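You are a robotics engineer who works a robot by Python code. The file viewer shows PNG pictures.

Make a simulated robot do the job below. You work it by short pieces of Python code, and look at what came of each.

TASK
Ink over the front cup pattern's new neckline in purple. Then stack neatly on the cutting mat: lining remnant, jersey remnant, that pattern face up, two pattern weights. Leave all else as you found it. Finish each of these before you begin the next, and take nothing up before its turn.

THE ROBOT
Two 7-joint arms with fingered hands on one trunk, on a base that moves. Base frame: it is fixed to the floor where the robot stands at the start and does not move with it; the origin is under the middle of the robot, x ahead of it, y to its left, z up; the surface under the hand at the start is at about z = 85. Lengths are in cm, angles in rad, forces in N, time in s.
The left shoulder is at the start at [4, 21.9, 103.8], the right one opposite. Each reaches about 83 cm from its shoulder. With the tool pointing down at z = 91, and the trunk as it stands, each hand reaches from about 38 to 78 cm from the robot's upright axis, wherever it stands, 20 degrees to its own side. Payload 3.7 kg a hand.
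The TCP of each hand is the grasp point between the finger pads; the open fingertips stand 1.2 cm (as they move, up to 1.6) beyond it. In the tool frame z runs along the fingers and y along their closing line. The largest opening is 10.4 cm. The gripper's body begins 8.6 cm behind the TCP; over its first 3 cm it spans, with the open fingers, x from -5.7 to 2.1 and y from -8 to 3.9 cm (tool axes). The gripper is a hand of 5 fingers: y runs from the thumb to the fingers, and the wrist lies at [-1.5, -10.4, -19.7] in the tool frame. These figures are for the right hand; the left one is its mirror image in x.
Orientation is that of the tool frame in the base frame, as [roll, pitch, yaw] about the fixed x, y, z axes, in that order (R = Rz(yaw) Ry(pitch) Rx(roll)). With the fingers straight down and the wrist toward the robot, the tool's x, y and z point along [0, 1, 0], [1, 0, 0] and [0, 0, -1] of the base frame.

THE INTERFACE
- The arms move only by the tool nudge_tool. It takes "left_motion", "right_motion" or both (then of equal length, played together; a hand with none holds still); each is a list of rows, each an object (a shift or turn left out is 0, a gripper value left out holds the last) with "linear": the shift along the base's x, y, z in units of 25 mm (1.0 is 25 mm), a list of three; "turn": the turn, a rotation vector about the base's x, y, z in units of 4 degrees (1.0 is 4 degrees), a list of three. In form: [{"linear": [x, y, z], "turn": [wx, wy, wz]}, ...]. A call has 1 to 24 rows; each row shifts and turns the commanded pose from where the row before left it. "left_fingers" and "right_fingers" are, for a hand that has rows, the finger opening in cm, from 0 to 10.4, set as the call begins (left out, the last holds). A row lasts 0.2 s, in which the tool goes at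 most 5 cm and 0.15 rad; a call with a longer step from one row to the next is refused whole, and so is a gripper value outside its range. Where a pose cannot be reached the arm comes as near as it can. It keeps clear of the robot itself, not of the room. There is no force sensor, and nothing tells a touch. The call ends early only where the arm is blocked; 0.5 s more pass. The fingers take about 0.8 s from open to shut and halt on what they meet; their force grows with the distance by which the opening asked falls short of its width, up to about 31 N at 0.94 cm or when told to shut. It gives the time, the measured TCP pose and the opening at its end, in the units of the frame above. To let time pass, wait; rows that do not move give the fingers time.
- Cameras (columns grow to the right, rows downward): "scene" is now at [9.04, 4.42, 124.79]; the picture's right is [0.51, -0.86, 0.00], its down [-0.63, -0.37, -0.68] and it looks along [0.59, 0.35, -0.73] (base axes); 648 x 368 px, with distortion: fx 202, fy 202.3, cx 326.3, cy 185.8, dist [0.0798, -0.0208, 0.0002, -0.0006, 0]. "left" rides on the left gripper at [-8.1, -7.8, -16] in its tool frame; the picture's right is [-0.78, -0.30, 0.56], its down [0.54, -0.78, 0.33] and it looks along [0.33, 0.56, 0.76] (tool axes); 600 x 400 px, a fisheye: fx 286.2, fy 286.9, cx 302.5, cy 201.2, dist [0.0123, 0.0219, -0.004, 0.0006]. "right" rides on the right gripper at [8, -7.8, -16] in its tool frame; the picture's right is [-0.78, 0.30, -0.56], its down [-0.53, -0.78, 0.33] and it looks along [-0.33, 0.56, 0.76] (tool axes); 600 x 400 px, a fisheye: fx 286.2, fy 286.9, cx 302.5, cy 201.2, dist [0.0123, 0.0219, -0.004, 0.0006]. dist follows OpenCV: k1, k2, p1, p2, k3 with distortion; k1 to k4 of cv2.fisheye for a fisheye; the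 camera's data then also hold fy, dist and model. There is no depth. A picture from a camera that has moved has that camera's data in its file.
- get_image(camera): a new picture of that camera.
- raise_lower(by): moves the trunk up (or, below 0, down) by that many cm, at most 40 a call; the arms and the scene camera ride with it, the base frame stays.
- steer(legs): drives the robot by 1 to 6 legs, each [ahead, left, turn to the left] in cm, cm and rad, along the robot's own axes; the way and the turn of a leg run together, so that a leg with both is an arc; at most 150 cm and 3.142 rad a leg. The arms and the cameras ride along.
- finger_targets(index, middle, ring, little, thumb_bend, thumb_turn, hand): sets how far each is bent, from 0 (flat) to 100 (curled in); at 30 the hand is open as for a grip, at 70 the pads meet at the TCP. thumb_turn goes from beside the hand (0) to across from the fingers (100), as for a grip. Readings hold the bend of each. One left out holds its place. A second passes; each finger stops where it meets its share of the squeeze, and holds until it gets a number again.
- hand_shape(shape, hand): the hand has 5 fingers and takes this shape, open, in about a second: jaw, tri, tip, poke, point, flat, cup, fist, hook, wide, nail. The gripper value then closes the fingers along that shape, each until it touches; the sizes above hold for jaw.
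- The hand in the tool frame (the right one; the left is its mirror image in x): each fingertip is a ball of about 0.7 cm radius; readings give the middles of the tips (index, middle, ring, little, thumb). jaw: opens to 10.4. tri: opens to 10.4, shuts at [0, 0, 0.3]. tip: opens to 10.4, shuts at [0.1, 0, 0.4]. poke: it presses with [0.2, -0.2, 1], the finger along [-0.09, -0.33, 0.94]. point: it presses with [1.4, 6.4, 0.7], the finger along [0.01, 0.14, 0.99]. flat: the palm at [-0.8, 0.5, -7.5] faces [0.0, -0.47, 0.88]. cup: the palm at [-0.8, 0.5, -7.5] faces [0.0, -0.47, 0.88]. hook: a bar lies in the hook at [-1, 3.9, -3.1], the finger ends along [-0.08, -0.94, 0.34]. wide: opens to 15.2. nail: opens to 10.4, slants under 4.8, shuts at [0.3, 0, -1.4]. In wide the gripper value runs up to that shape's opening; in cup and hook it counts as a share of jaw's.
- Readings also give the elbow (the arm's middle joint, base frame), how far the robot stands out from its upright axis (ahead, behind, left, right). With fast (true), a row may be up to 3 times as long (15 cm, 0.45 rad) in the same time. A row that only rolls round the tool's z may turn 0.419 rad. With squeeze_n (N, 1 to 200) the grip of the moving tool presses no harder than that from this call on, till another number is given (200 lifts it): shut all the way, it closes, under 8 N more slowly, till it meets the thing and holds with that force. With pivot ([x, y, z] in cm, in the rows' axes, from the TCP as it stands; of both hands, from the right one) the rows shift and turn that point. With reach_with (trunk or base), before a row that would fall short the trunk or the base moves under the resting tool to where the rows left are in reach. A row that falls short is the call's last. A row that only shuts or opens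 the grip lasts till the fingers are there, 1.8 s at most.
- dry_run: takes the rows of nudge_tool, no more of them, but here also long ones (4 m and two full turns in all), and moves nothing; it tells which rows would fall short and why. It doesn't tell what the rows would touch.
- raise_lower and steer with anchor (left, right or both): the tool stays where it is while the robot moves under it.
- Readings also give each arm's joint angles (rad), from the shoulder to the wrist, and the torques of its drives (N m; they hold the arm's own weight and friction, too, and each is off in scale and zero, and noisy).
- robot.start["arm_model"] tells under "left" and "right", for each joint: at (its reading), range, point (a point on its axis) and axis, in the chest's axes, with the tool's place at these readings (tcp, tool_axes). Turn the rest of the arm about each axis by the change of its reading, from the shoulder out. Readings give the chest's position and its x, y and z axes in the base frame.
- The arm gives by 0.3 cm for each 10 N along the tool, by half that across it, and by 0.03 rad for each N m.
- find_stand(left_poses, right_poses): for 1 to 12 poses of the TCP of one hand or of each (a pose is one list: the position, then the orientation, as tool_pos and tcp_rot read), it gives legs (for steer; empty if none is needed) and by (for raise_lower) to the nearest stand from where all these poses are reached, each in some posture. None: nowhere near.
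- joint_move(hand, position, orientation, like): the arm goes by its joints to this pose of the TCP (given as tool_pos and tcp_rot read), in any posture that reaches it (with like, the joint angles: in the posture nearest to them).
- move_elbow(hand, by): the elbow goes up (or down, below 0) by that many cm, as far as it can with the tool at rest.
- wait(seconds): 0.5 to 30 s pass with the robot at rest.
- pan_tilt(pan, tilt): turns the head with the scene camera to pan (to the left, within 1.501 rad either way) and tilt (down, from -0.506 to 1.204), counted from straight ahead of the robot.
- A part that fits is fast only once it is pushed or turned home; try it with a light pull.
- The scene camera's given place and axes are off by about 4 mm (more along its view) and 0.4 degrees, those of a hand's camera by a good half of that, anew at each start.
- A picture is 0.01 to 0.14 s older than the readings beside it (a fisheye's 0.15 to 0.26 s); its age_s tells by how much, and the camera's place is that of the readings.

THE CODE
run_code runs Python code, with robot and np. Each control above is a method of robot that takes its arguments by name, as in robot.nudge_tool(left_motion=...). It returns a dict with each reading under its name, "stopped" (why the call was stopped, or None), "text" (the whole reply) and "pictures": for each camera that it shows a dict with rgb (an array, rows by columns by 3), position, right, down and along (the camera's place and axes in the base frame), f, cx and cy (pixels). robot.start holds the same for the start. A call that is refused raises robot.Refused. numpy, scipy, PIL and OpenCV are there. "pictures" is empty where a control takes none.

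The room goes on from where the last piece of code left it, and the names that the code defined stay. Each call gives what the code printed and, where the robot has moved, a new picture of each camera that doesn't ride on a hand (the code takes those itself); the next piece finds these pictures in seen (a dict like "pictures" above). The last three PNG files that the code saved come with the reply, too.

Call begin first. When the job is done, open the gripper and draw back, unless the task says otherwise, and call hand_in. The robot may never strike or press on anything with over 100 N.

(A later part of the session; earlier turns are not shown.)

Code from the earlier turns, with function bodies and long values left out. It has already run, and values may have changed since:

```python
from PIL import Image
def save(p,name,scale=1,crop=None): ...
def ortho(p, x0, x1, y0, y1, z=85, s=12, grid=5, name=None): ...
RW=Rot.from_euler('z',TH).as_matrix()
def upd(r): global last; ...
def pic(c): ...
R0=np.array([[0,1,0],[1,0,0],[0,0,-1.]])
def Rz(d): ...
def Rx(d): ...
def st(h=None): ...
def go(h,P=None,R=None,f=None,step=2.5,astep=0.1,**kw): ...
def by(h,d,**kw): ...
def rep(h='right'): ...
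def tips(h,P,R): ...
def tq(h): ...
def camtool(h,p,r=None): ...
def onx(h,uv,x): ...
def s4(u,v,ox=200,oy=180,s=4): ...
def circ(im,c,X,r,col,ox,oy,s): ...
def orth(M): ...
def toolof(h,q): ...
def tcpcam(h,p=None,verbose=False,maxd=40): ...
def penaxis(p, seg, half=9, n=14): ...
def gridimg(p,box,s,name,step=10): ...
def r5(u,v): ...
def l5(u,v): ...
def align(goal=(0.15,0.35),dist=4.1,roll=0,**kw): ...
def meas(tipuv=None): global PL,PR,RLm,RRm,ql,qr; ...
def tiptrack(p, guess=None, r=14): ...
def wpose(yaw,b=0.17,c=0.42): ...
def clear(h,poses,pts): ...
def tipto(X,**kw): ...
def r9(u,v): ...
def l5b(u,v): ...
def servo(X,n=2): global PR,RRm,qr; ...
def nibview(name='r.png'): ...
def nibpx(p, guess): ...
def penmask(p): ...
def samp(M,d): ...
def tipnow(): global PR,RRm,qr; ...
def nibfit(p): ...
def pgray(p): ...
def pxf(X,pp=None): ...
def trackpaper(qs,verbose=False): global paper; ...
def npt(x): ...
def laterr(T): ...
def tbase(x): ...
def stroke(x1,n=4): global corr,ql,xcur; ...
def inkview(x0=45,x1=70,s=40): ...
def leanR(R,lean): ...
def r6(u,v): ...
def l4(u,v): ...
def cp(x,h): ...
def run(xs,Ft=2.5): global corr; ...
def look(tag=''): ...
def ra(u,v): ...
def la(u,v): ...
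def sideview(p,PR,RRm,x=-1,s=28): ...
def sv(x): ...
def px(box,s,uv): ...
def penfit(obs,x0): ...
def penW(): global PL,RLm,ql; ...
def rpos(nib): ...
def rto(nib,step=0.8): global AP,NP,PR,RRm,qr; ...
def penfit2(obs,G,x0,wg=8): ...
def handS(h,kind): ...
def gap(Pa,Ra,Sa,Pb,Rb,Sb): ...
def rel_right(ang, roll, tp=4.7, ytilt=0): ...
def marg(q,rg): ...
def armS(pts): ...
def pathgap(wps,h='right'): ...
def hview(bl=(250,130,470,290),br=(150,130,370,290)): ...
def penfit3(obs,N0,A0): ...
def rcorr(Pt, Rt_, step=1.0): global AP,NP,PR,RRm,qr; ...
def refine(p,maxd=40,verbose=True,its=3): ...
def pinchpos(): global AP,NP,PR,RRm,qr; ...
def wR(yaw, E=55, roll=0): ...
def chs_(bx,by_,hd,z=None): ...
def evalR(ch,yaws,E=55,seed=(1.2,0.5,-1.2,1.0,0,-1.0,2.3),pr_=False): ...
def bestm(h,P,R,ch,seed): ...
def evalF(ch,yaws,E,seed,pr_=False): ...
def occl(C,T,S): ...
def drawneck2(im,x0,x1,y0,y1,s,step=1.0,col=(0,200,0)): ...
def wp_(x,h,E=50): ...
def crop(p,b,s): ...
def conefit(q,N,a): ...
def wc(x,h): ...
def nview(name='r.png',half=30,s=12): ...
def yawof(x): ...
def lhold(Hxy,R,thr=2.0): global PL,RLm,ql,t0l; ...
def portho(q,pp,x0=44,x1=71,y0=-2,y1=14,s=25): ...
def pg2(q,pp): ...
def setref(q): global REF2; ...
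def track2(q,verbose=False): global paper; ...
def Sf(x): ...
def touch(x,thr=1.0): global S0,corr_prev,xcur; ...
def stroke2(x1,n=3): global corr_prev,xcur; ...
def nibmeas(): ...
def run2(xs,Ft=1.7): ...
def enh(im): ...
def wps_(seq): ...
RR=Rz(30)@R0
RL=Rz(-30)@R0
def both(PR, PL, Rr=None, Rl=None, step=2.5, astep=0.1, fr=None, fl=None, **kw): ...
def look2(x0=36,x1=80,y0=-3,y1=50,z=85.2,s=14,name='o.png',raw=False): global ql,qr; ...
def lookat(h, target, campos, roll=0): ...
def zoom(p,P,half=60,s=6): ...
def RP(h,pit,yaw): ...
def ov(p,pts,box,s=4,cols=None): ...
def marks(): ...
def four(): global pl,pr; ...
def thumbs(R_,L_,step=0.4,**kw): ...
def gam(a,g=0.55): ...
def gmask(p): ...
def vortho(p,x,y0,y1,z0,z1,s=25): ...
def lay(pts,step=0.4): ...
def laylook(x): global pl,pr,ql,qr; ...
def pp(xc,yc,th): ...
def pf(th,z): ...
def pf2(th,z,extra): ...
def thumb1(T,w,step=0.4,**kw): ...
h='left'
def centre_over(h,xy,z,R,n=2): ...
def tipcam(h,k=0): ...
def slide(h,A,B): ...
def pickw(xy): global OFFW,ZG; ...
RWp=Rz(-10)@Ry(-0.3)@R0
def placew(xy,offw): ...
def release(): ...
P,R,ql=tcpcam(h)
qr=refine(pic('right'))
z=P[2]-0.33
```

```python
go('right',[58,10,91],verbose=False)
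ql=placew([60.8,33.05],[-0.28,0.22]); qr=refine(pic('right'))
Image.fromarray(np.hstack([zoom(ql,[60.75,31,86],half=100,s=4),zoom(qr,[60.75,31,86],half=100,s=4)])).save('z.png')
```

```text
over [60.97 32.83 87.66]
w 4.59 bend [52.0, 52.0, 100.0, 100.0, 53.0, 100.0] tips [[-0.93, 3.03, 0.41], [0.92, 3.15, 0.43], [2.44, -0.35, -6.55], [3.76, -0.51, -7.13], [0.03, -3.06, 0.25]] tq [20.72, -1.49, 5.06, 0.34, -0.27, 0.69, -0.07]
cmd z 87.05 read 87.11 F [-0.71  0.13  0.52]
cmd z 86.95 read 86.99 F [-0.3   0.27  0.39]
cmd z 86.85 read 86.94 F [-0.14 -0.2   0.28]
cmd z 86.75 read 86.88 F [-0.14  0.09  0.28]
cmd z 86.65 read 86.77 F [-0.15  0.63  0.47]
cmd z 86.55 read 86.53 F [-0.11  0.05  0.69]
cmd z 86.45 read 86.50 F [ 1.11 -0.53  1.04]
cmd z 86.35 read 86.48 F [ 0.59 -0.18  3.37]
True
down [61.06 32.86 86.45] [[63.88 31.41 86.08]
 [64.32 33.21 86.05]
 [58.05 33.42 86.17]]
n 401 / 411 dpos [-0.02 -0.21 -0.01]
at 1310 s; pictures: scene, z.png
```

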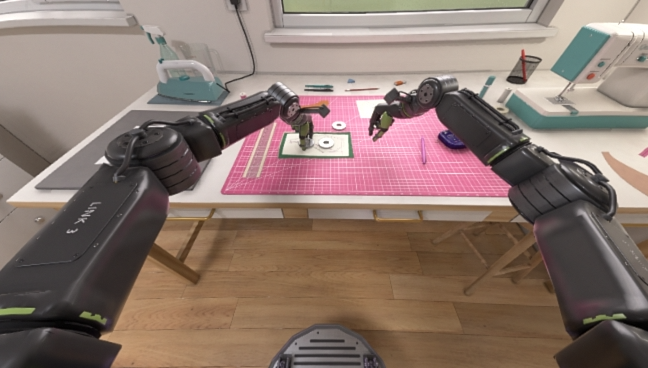

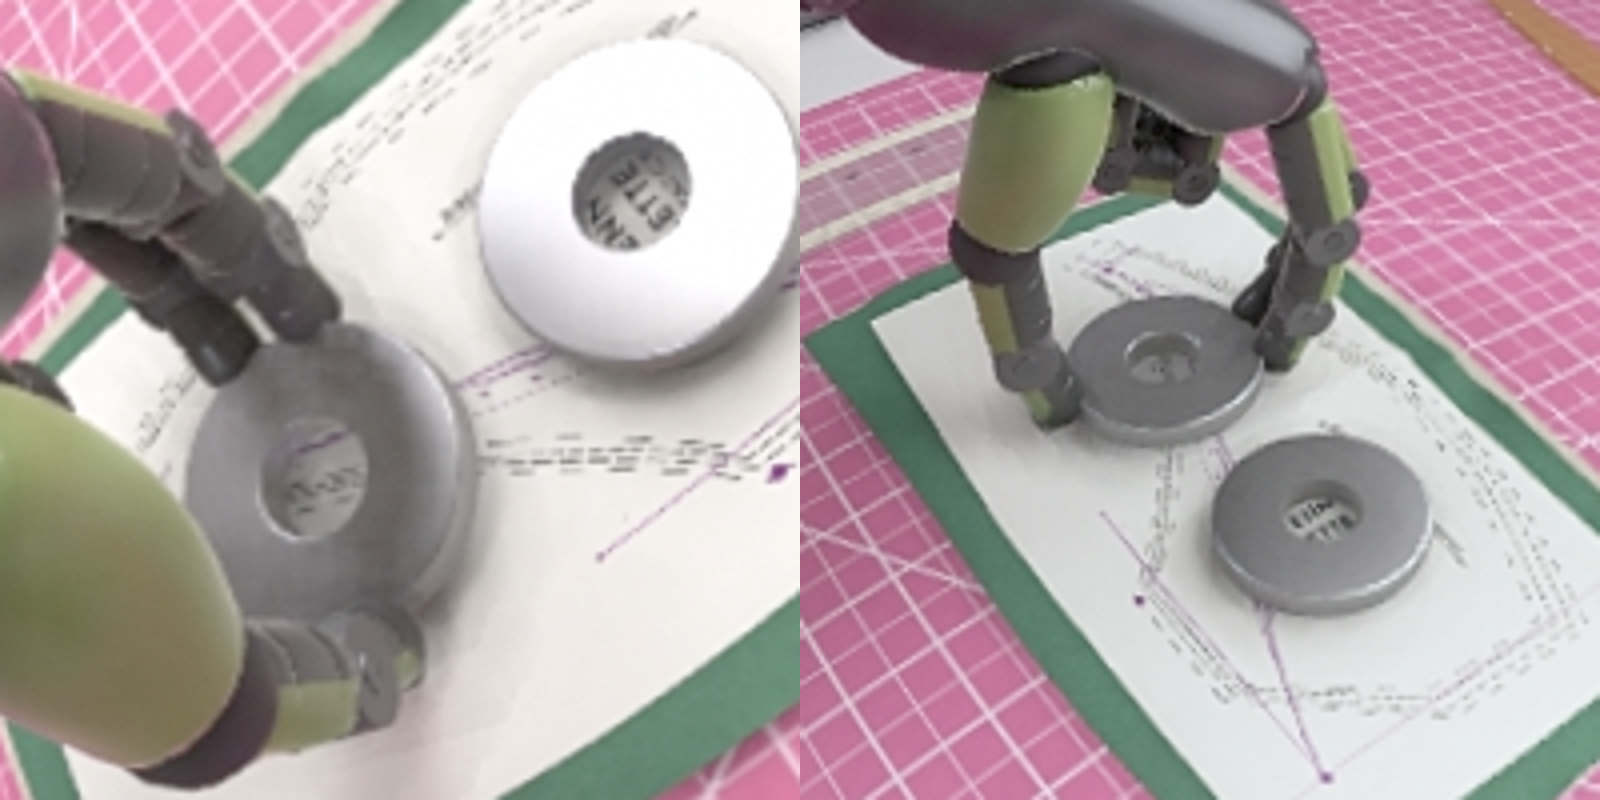

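```python
release()
go(h,[56,50,97],RL,verbose=False); go('right',[56,4,97],RR,verbose=False)
upd(robot.wait(seconds=2))
look2(x0=48,x1=78,y0=12,y1=47,z=85.5,s=22,raw=True)
```

```text
w 6.49 bend [45.0, 45.0, 95.0, 96.0, 45.0, 99.0] tips [[-0.89, 3.89, 0.37], [0.83, 3.93, 0.34], [2.45, -0.71, -5.65], [3.61, -0.79, -6.16], [-0.02, -4.06, 0.27]] tq [19.83, -0.57, 4.48, 0.35, -0.39, 0.56, -0.05]
n 337 / 343 dpos [ 0.2  -0.07 -0.09]
n 557 / 565 dpos [ 0.08 -0.1  -0.01]
at 1320 s; pictures: scene, o.png, l.png, r.png
```

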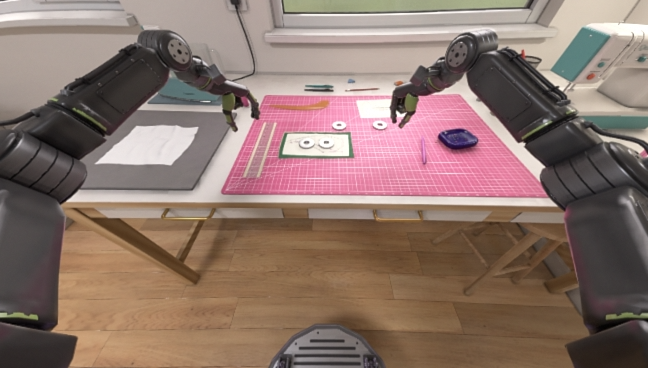

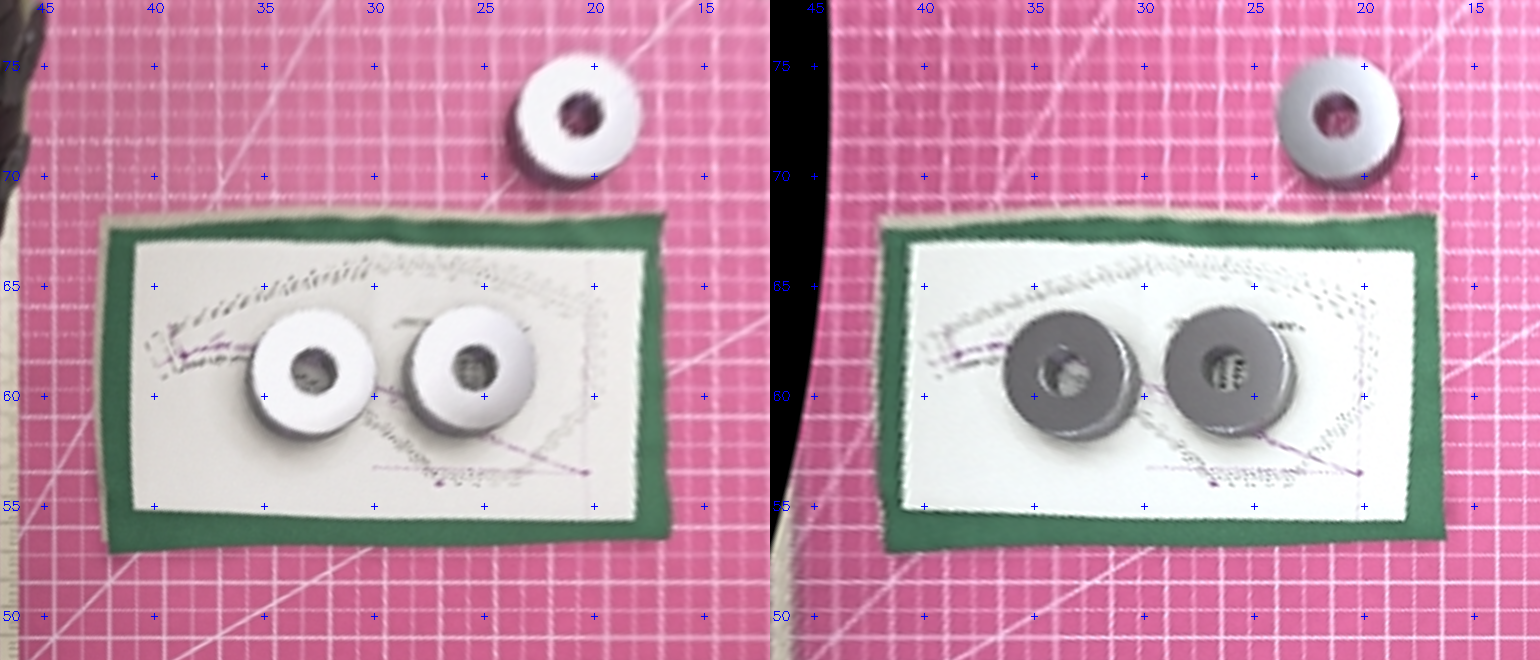

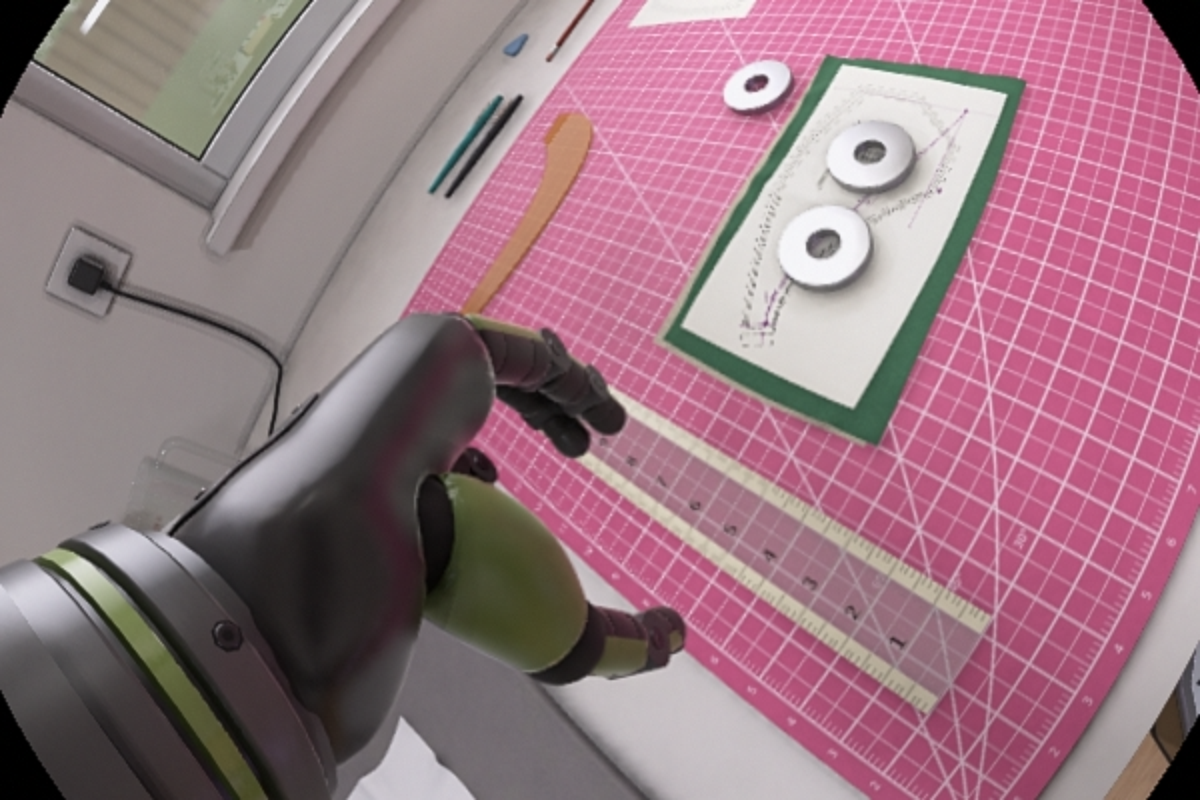

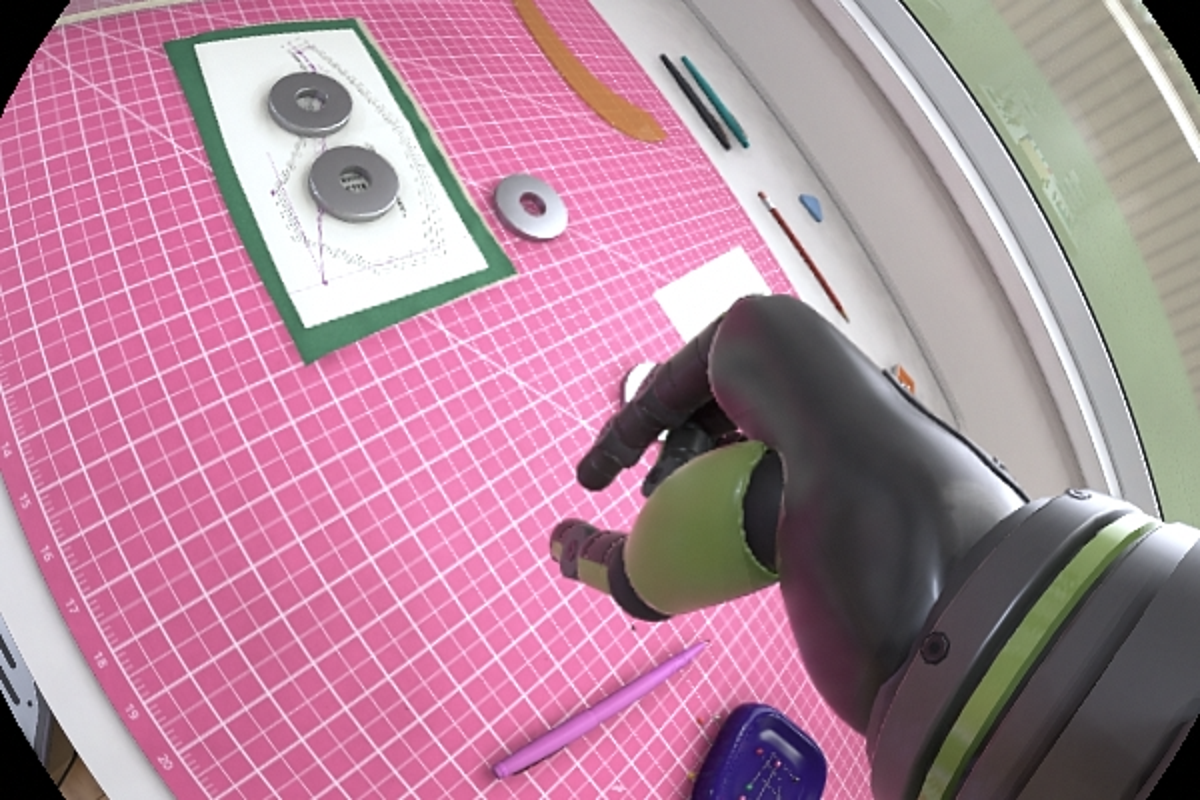

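```python
print(st())
```

```text
left [56.06 50.05 97.15] rel [ -0.16   0.08 -30.07] w 6.49 tri q [1.585, 0.656, -1.326, 1.037, 1.56, -1.155, -0.176] elbow [ 19.83  64.85 110.95]
right [56.15  4.04 97.01] rel [ 0.05  0.05 29.98] w 1.2 tip q [1.468, 0.597, -1.101, 1.112, 1.34, -1.25, -0.063] elbow [ 21.57 -13.32 108.23]
None
at 1320 s; pictures: none, as the robot has not moved
```

```python
r=both([54,2,103],[54,52,103])
r=both([44,2,105],[44,52,105],fr=10.4,fl=10.4)
st()
s=pic('scene'); save(s,'s.png',2)
save(pic('left'),'l.png',2); save(pic('right'),'r.png',2)
```

```text
right at [ 53.92   1.95 103.07] err [-0.08 -0.05  0.07] aerr [ 0.1  -0.05 -0.02] w 1.2 t 1321.1
left at [ 53.96  52.1  103.01] err [-0.04  0.1   0.01] aerr [-0.13  0.12 -0.07] w 6.49 t 1321.1
right at [ 44.1    2.14 105.08] err [0.1  0.14 0.08] aerr [ 0.03  0.06 -0.02] w 9.14 t 1323.2
left at [ 43.99  52.14 105.1 ] err [-0.01  0.14  0.1 ] aerr [-0.13  0.12 -0.07] w 10.24 t 1323.2
left [ 43.99  52.14 105.1 ] rel [ -0.16   0.08 -30.07] w 10.24 tri q [1.674, 0.981, -1.222, 1.573, 1.587, -1.361, 0.077] elbow [ 12.61  72.25 112.73]
right [ 44.1    2.14 105.08] rel [ 0.05  0.05 29.98] w 9.14 tip q [1.51, 0.881, -0.983, 1.651, 1.426, -1.48, 0.211] elbow [ 16.01 -20.21 109.66]
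at 1324 s; pictures: scene, s.png, l.png, r.png
```

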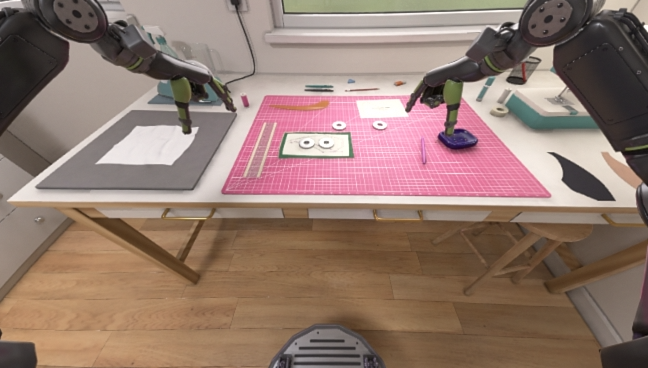

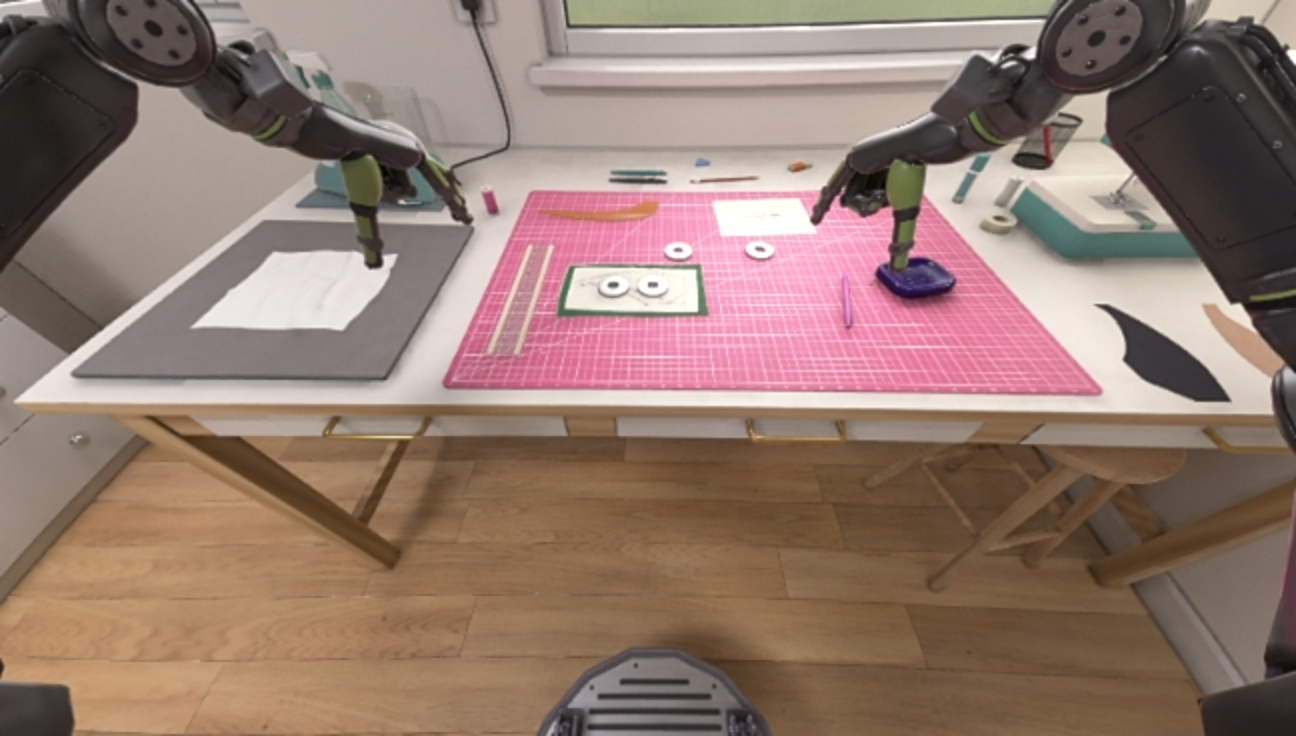

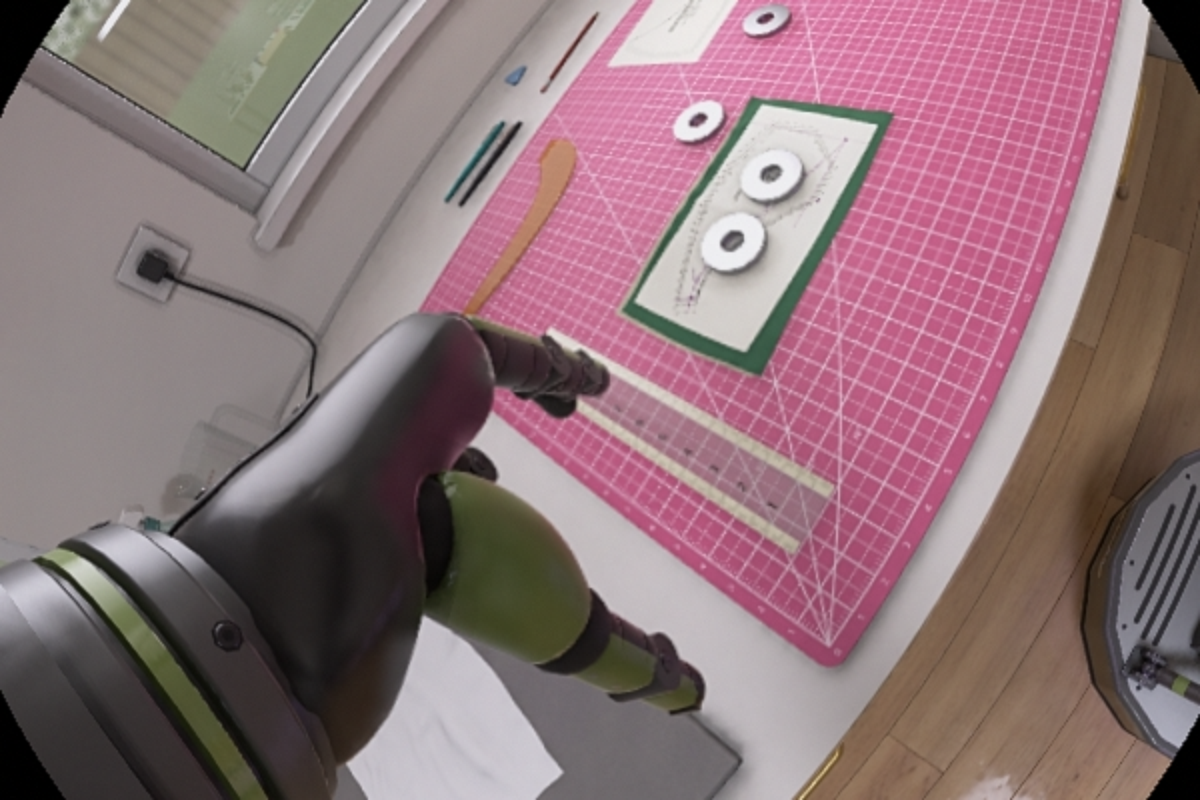

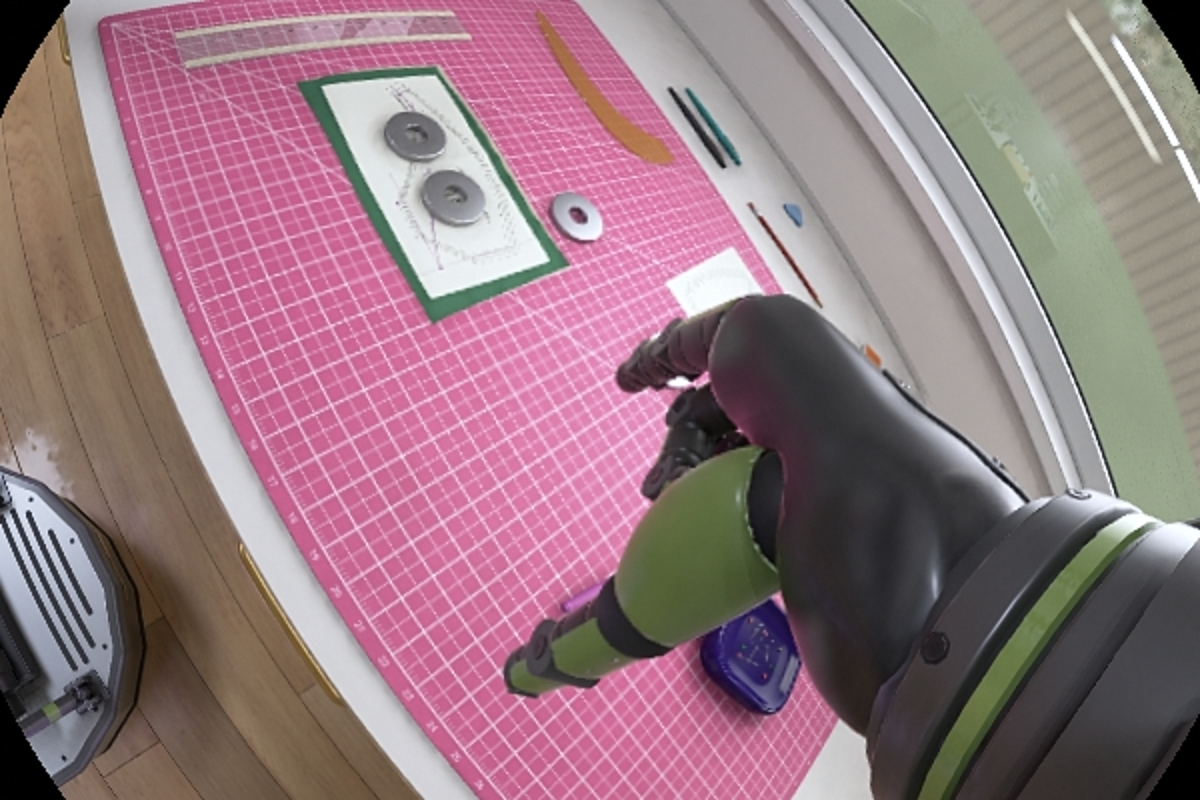

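```python
p0=dict(robot.start['pictures']['scene'])
for k in ['position','right','down','along']: p0[k]=RW.T@np.array(p0[k])
s=pic('scene')
try:
    a=ortho(p0,35,110,-70,100,z=85.2,s=7); b=ortho(s,35,110,-70,100,z=85.2,s=7)
    Image.fromarray(np.vstack([a,b])).save('cmp.png')
except Exception as e: print(e)
save(p0,'s0.png',2)
```

```text
at 1326 s; pictures: cmp.png, s0.png
```

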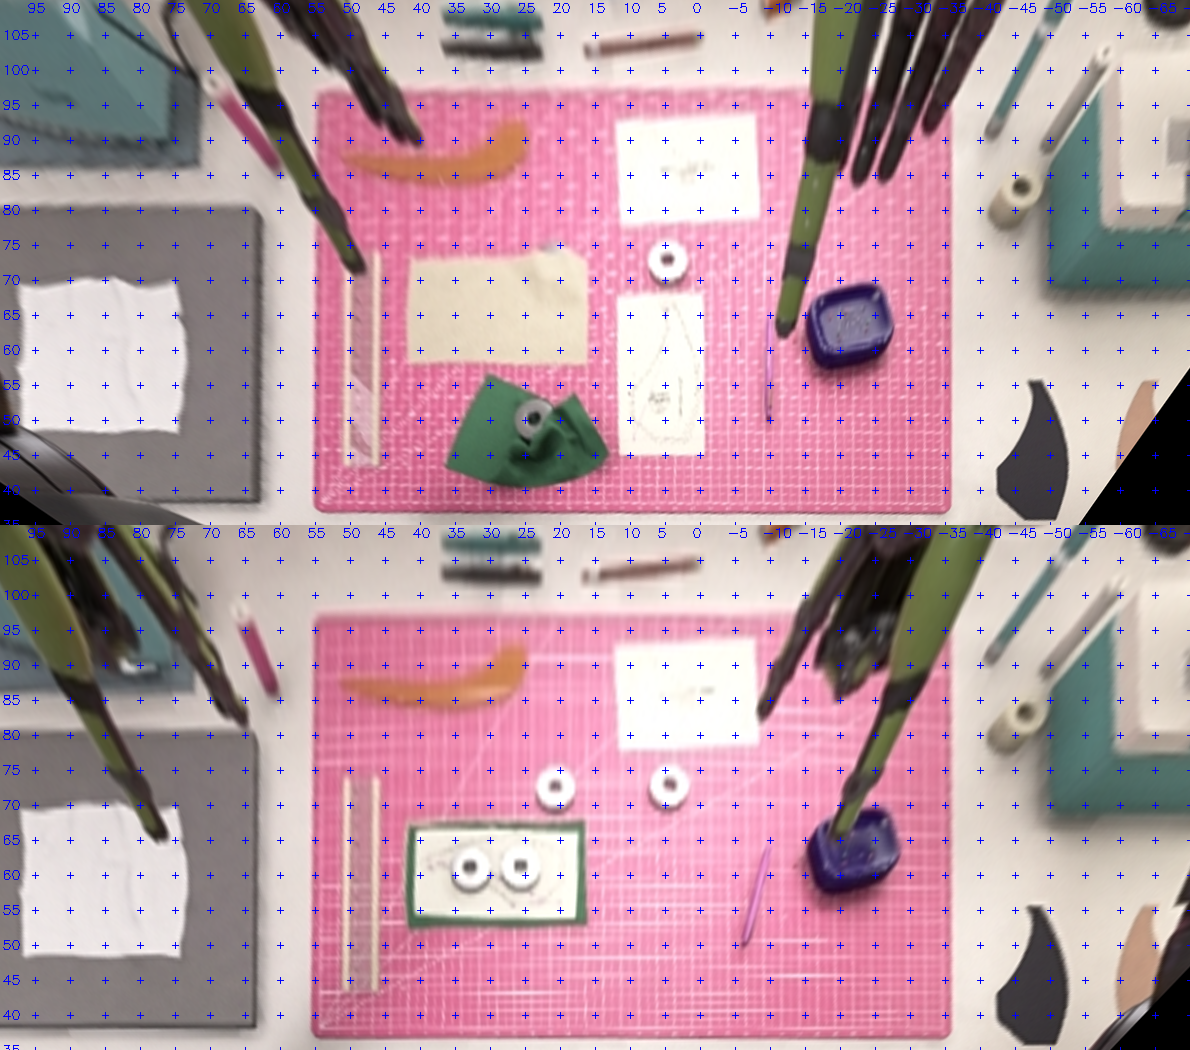

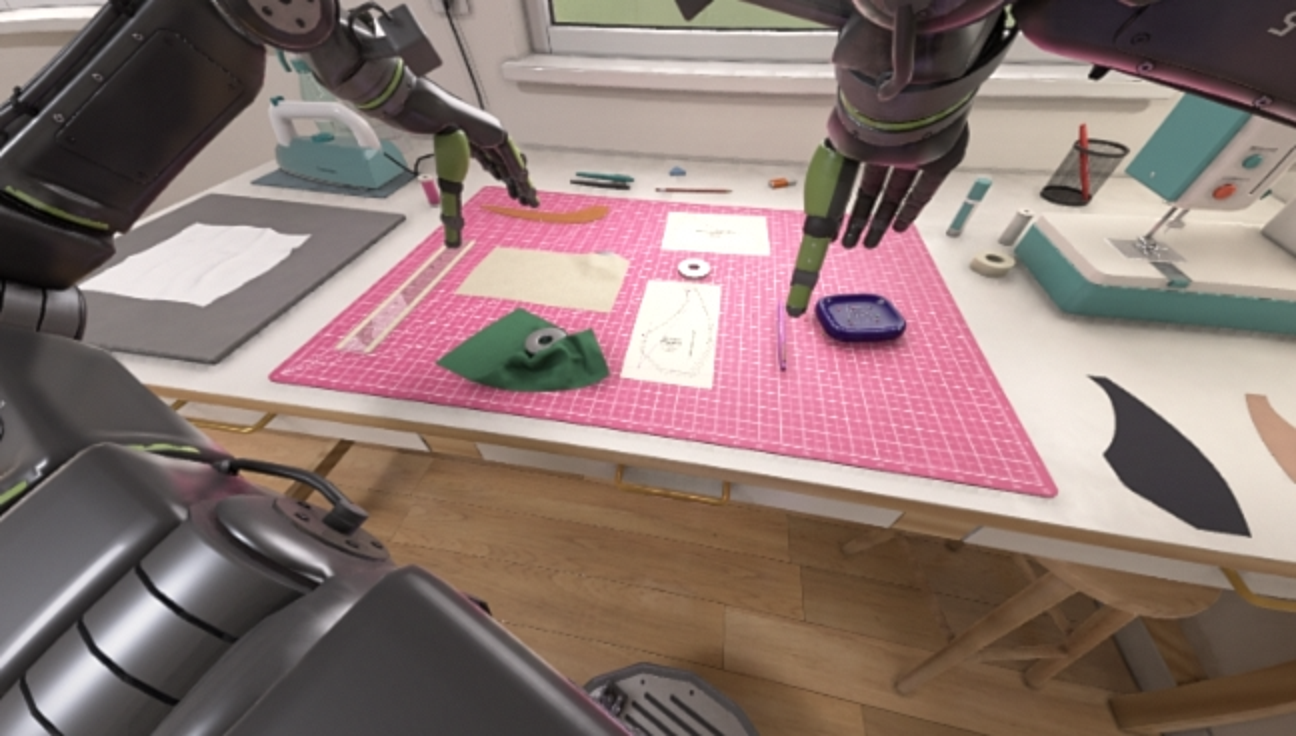

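Request:
hand_in()

```text
Handed in.
```

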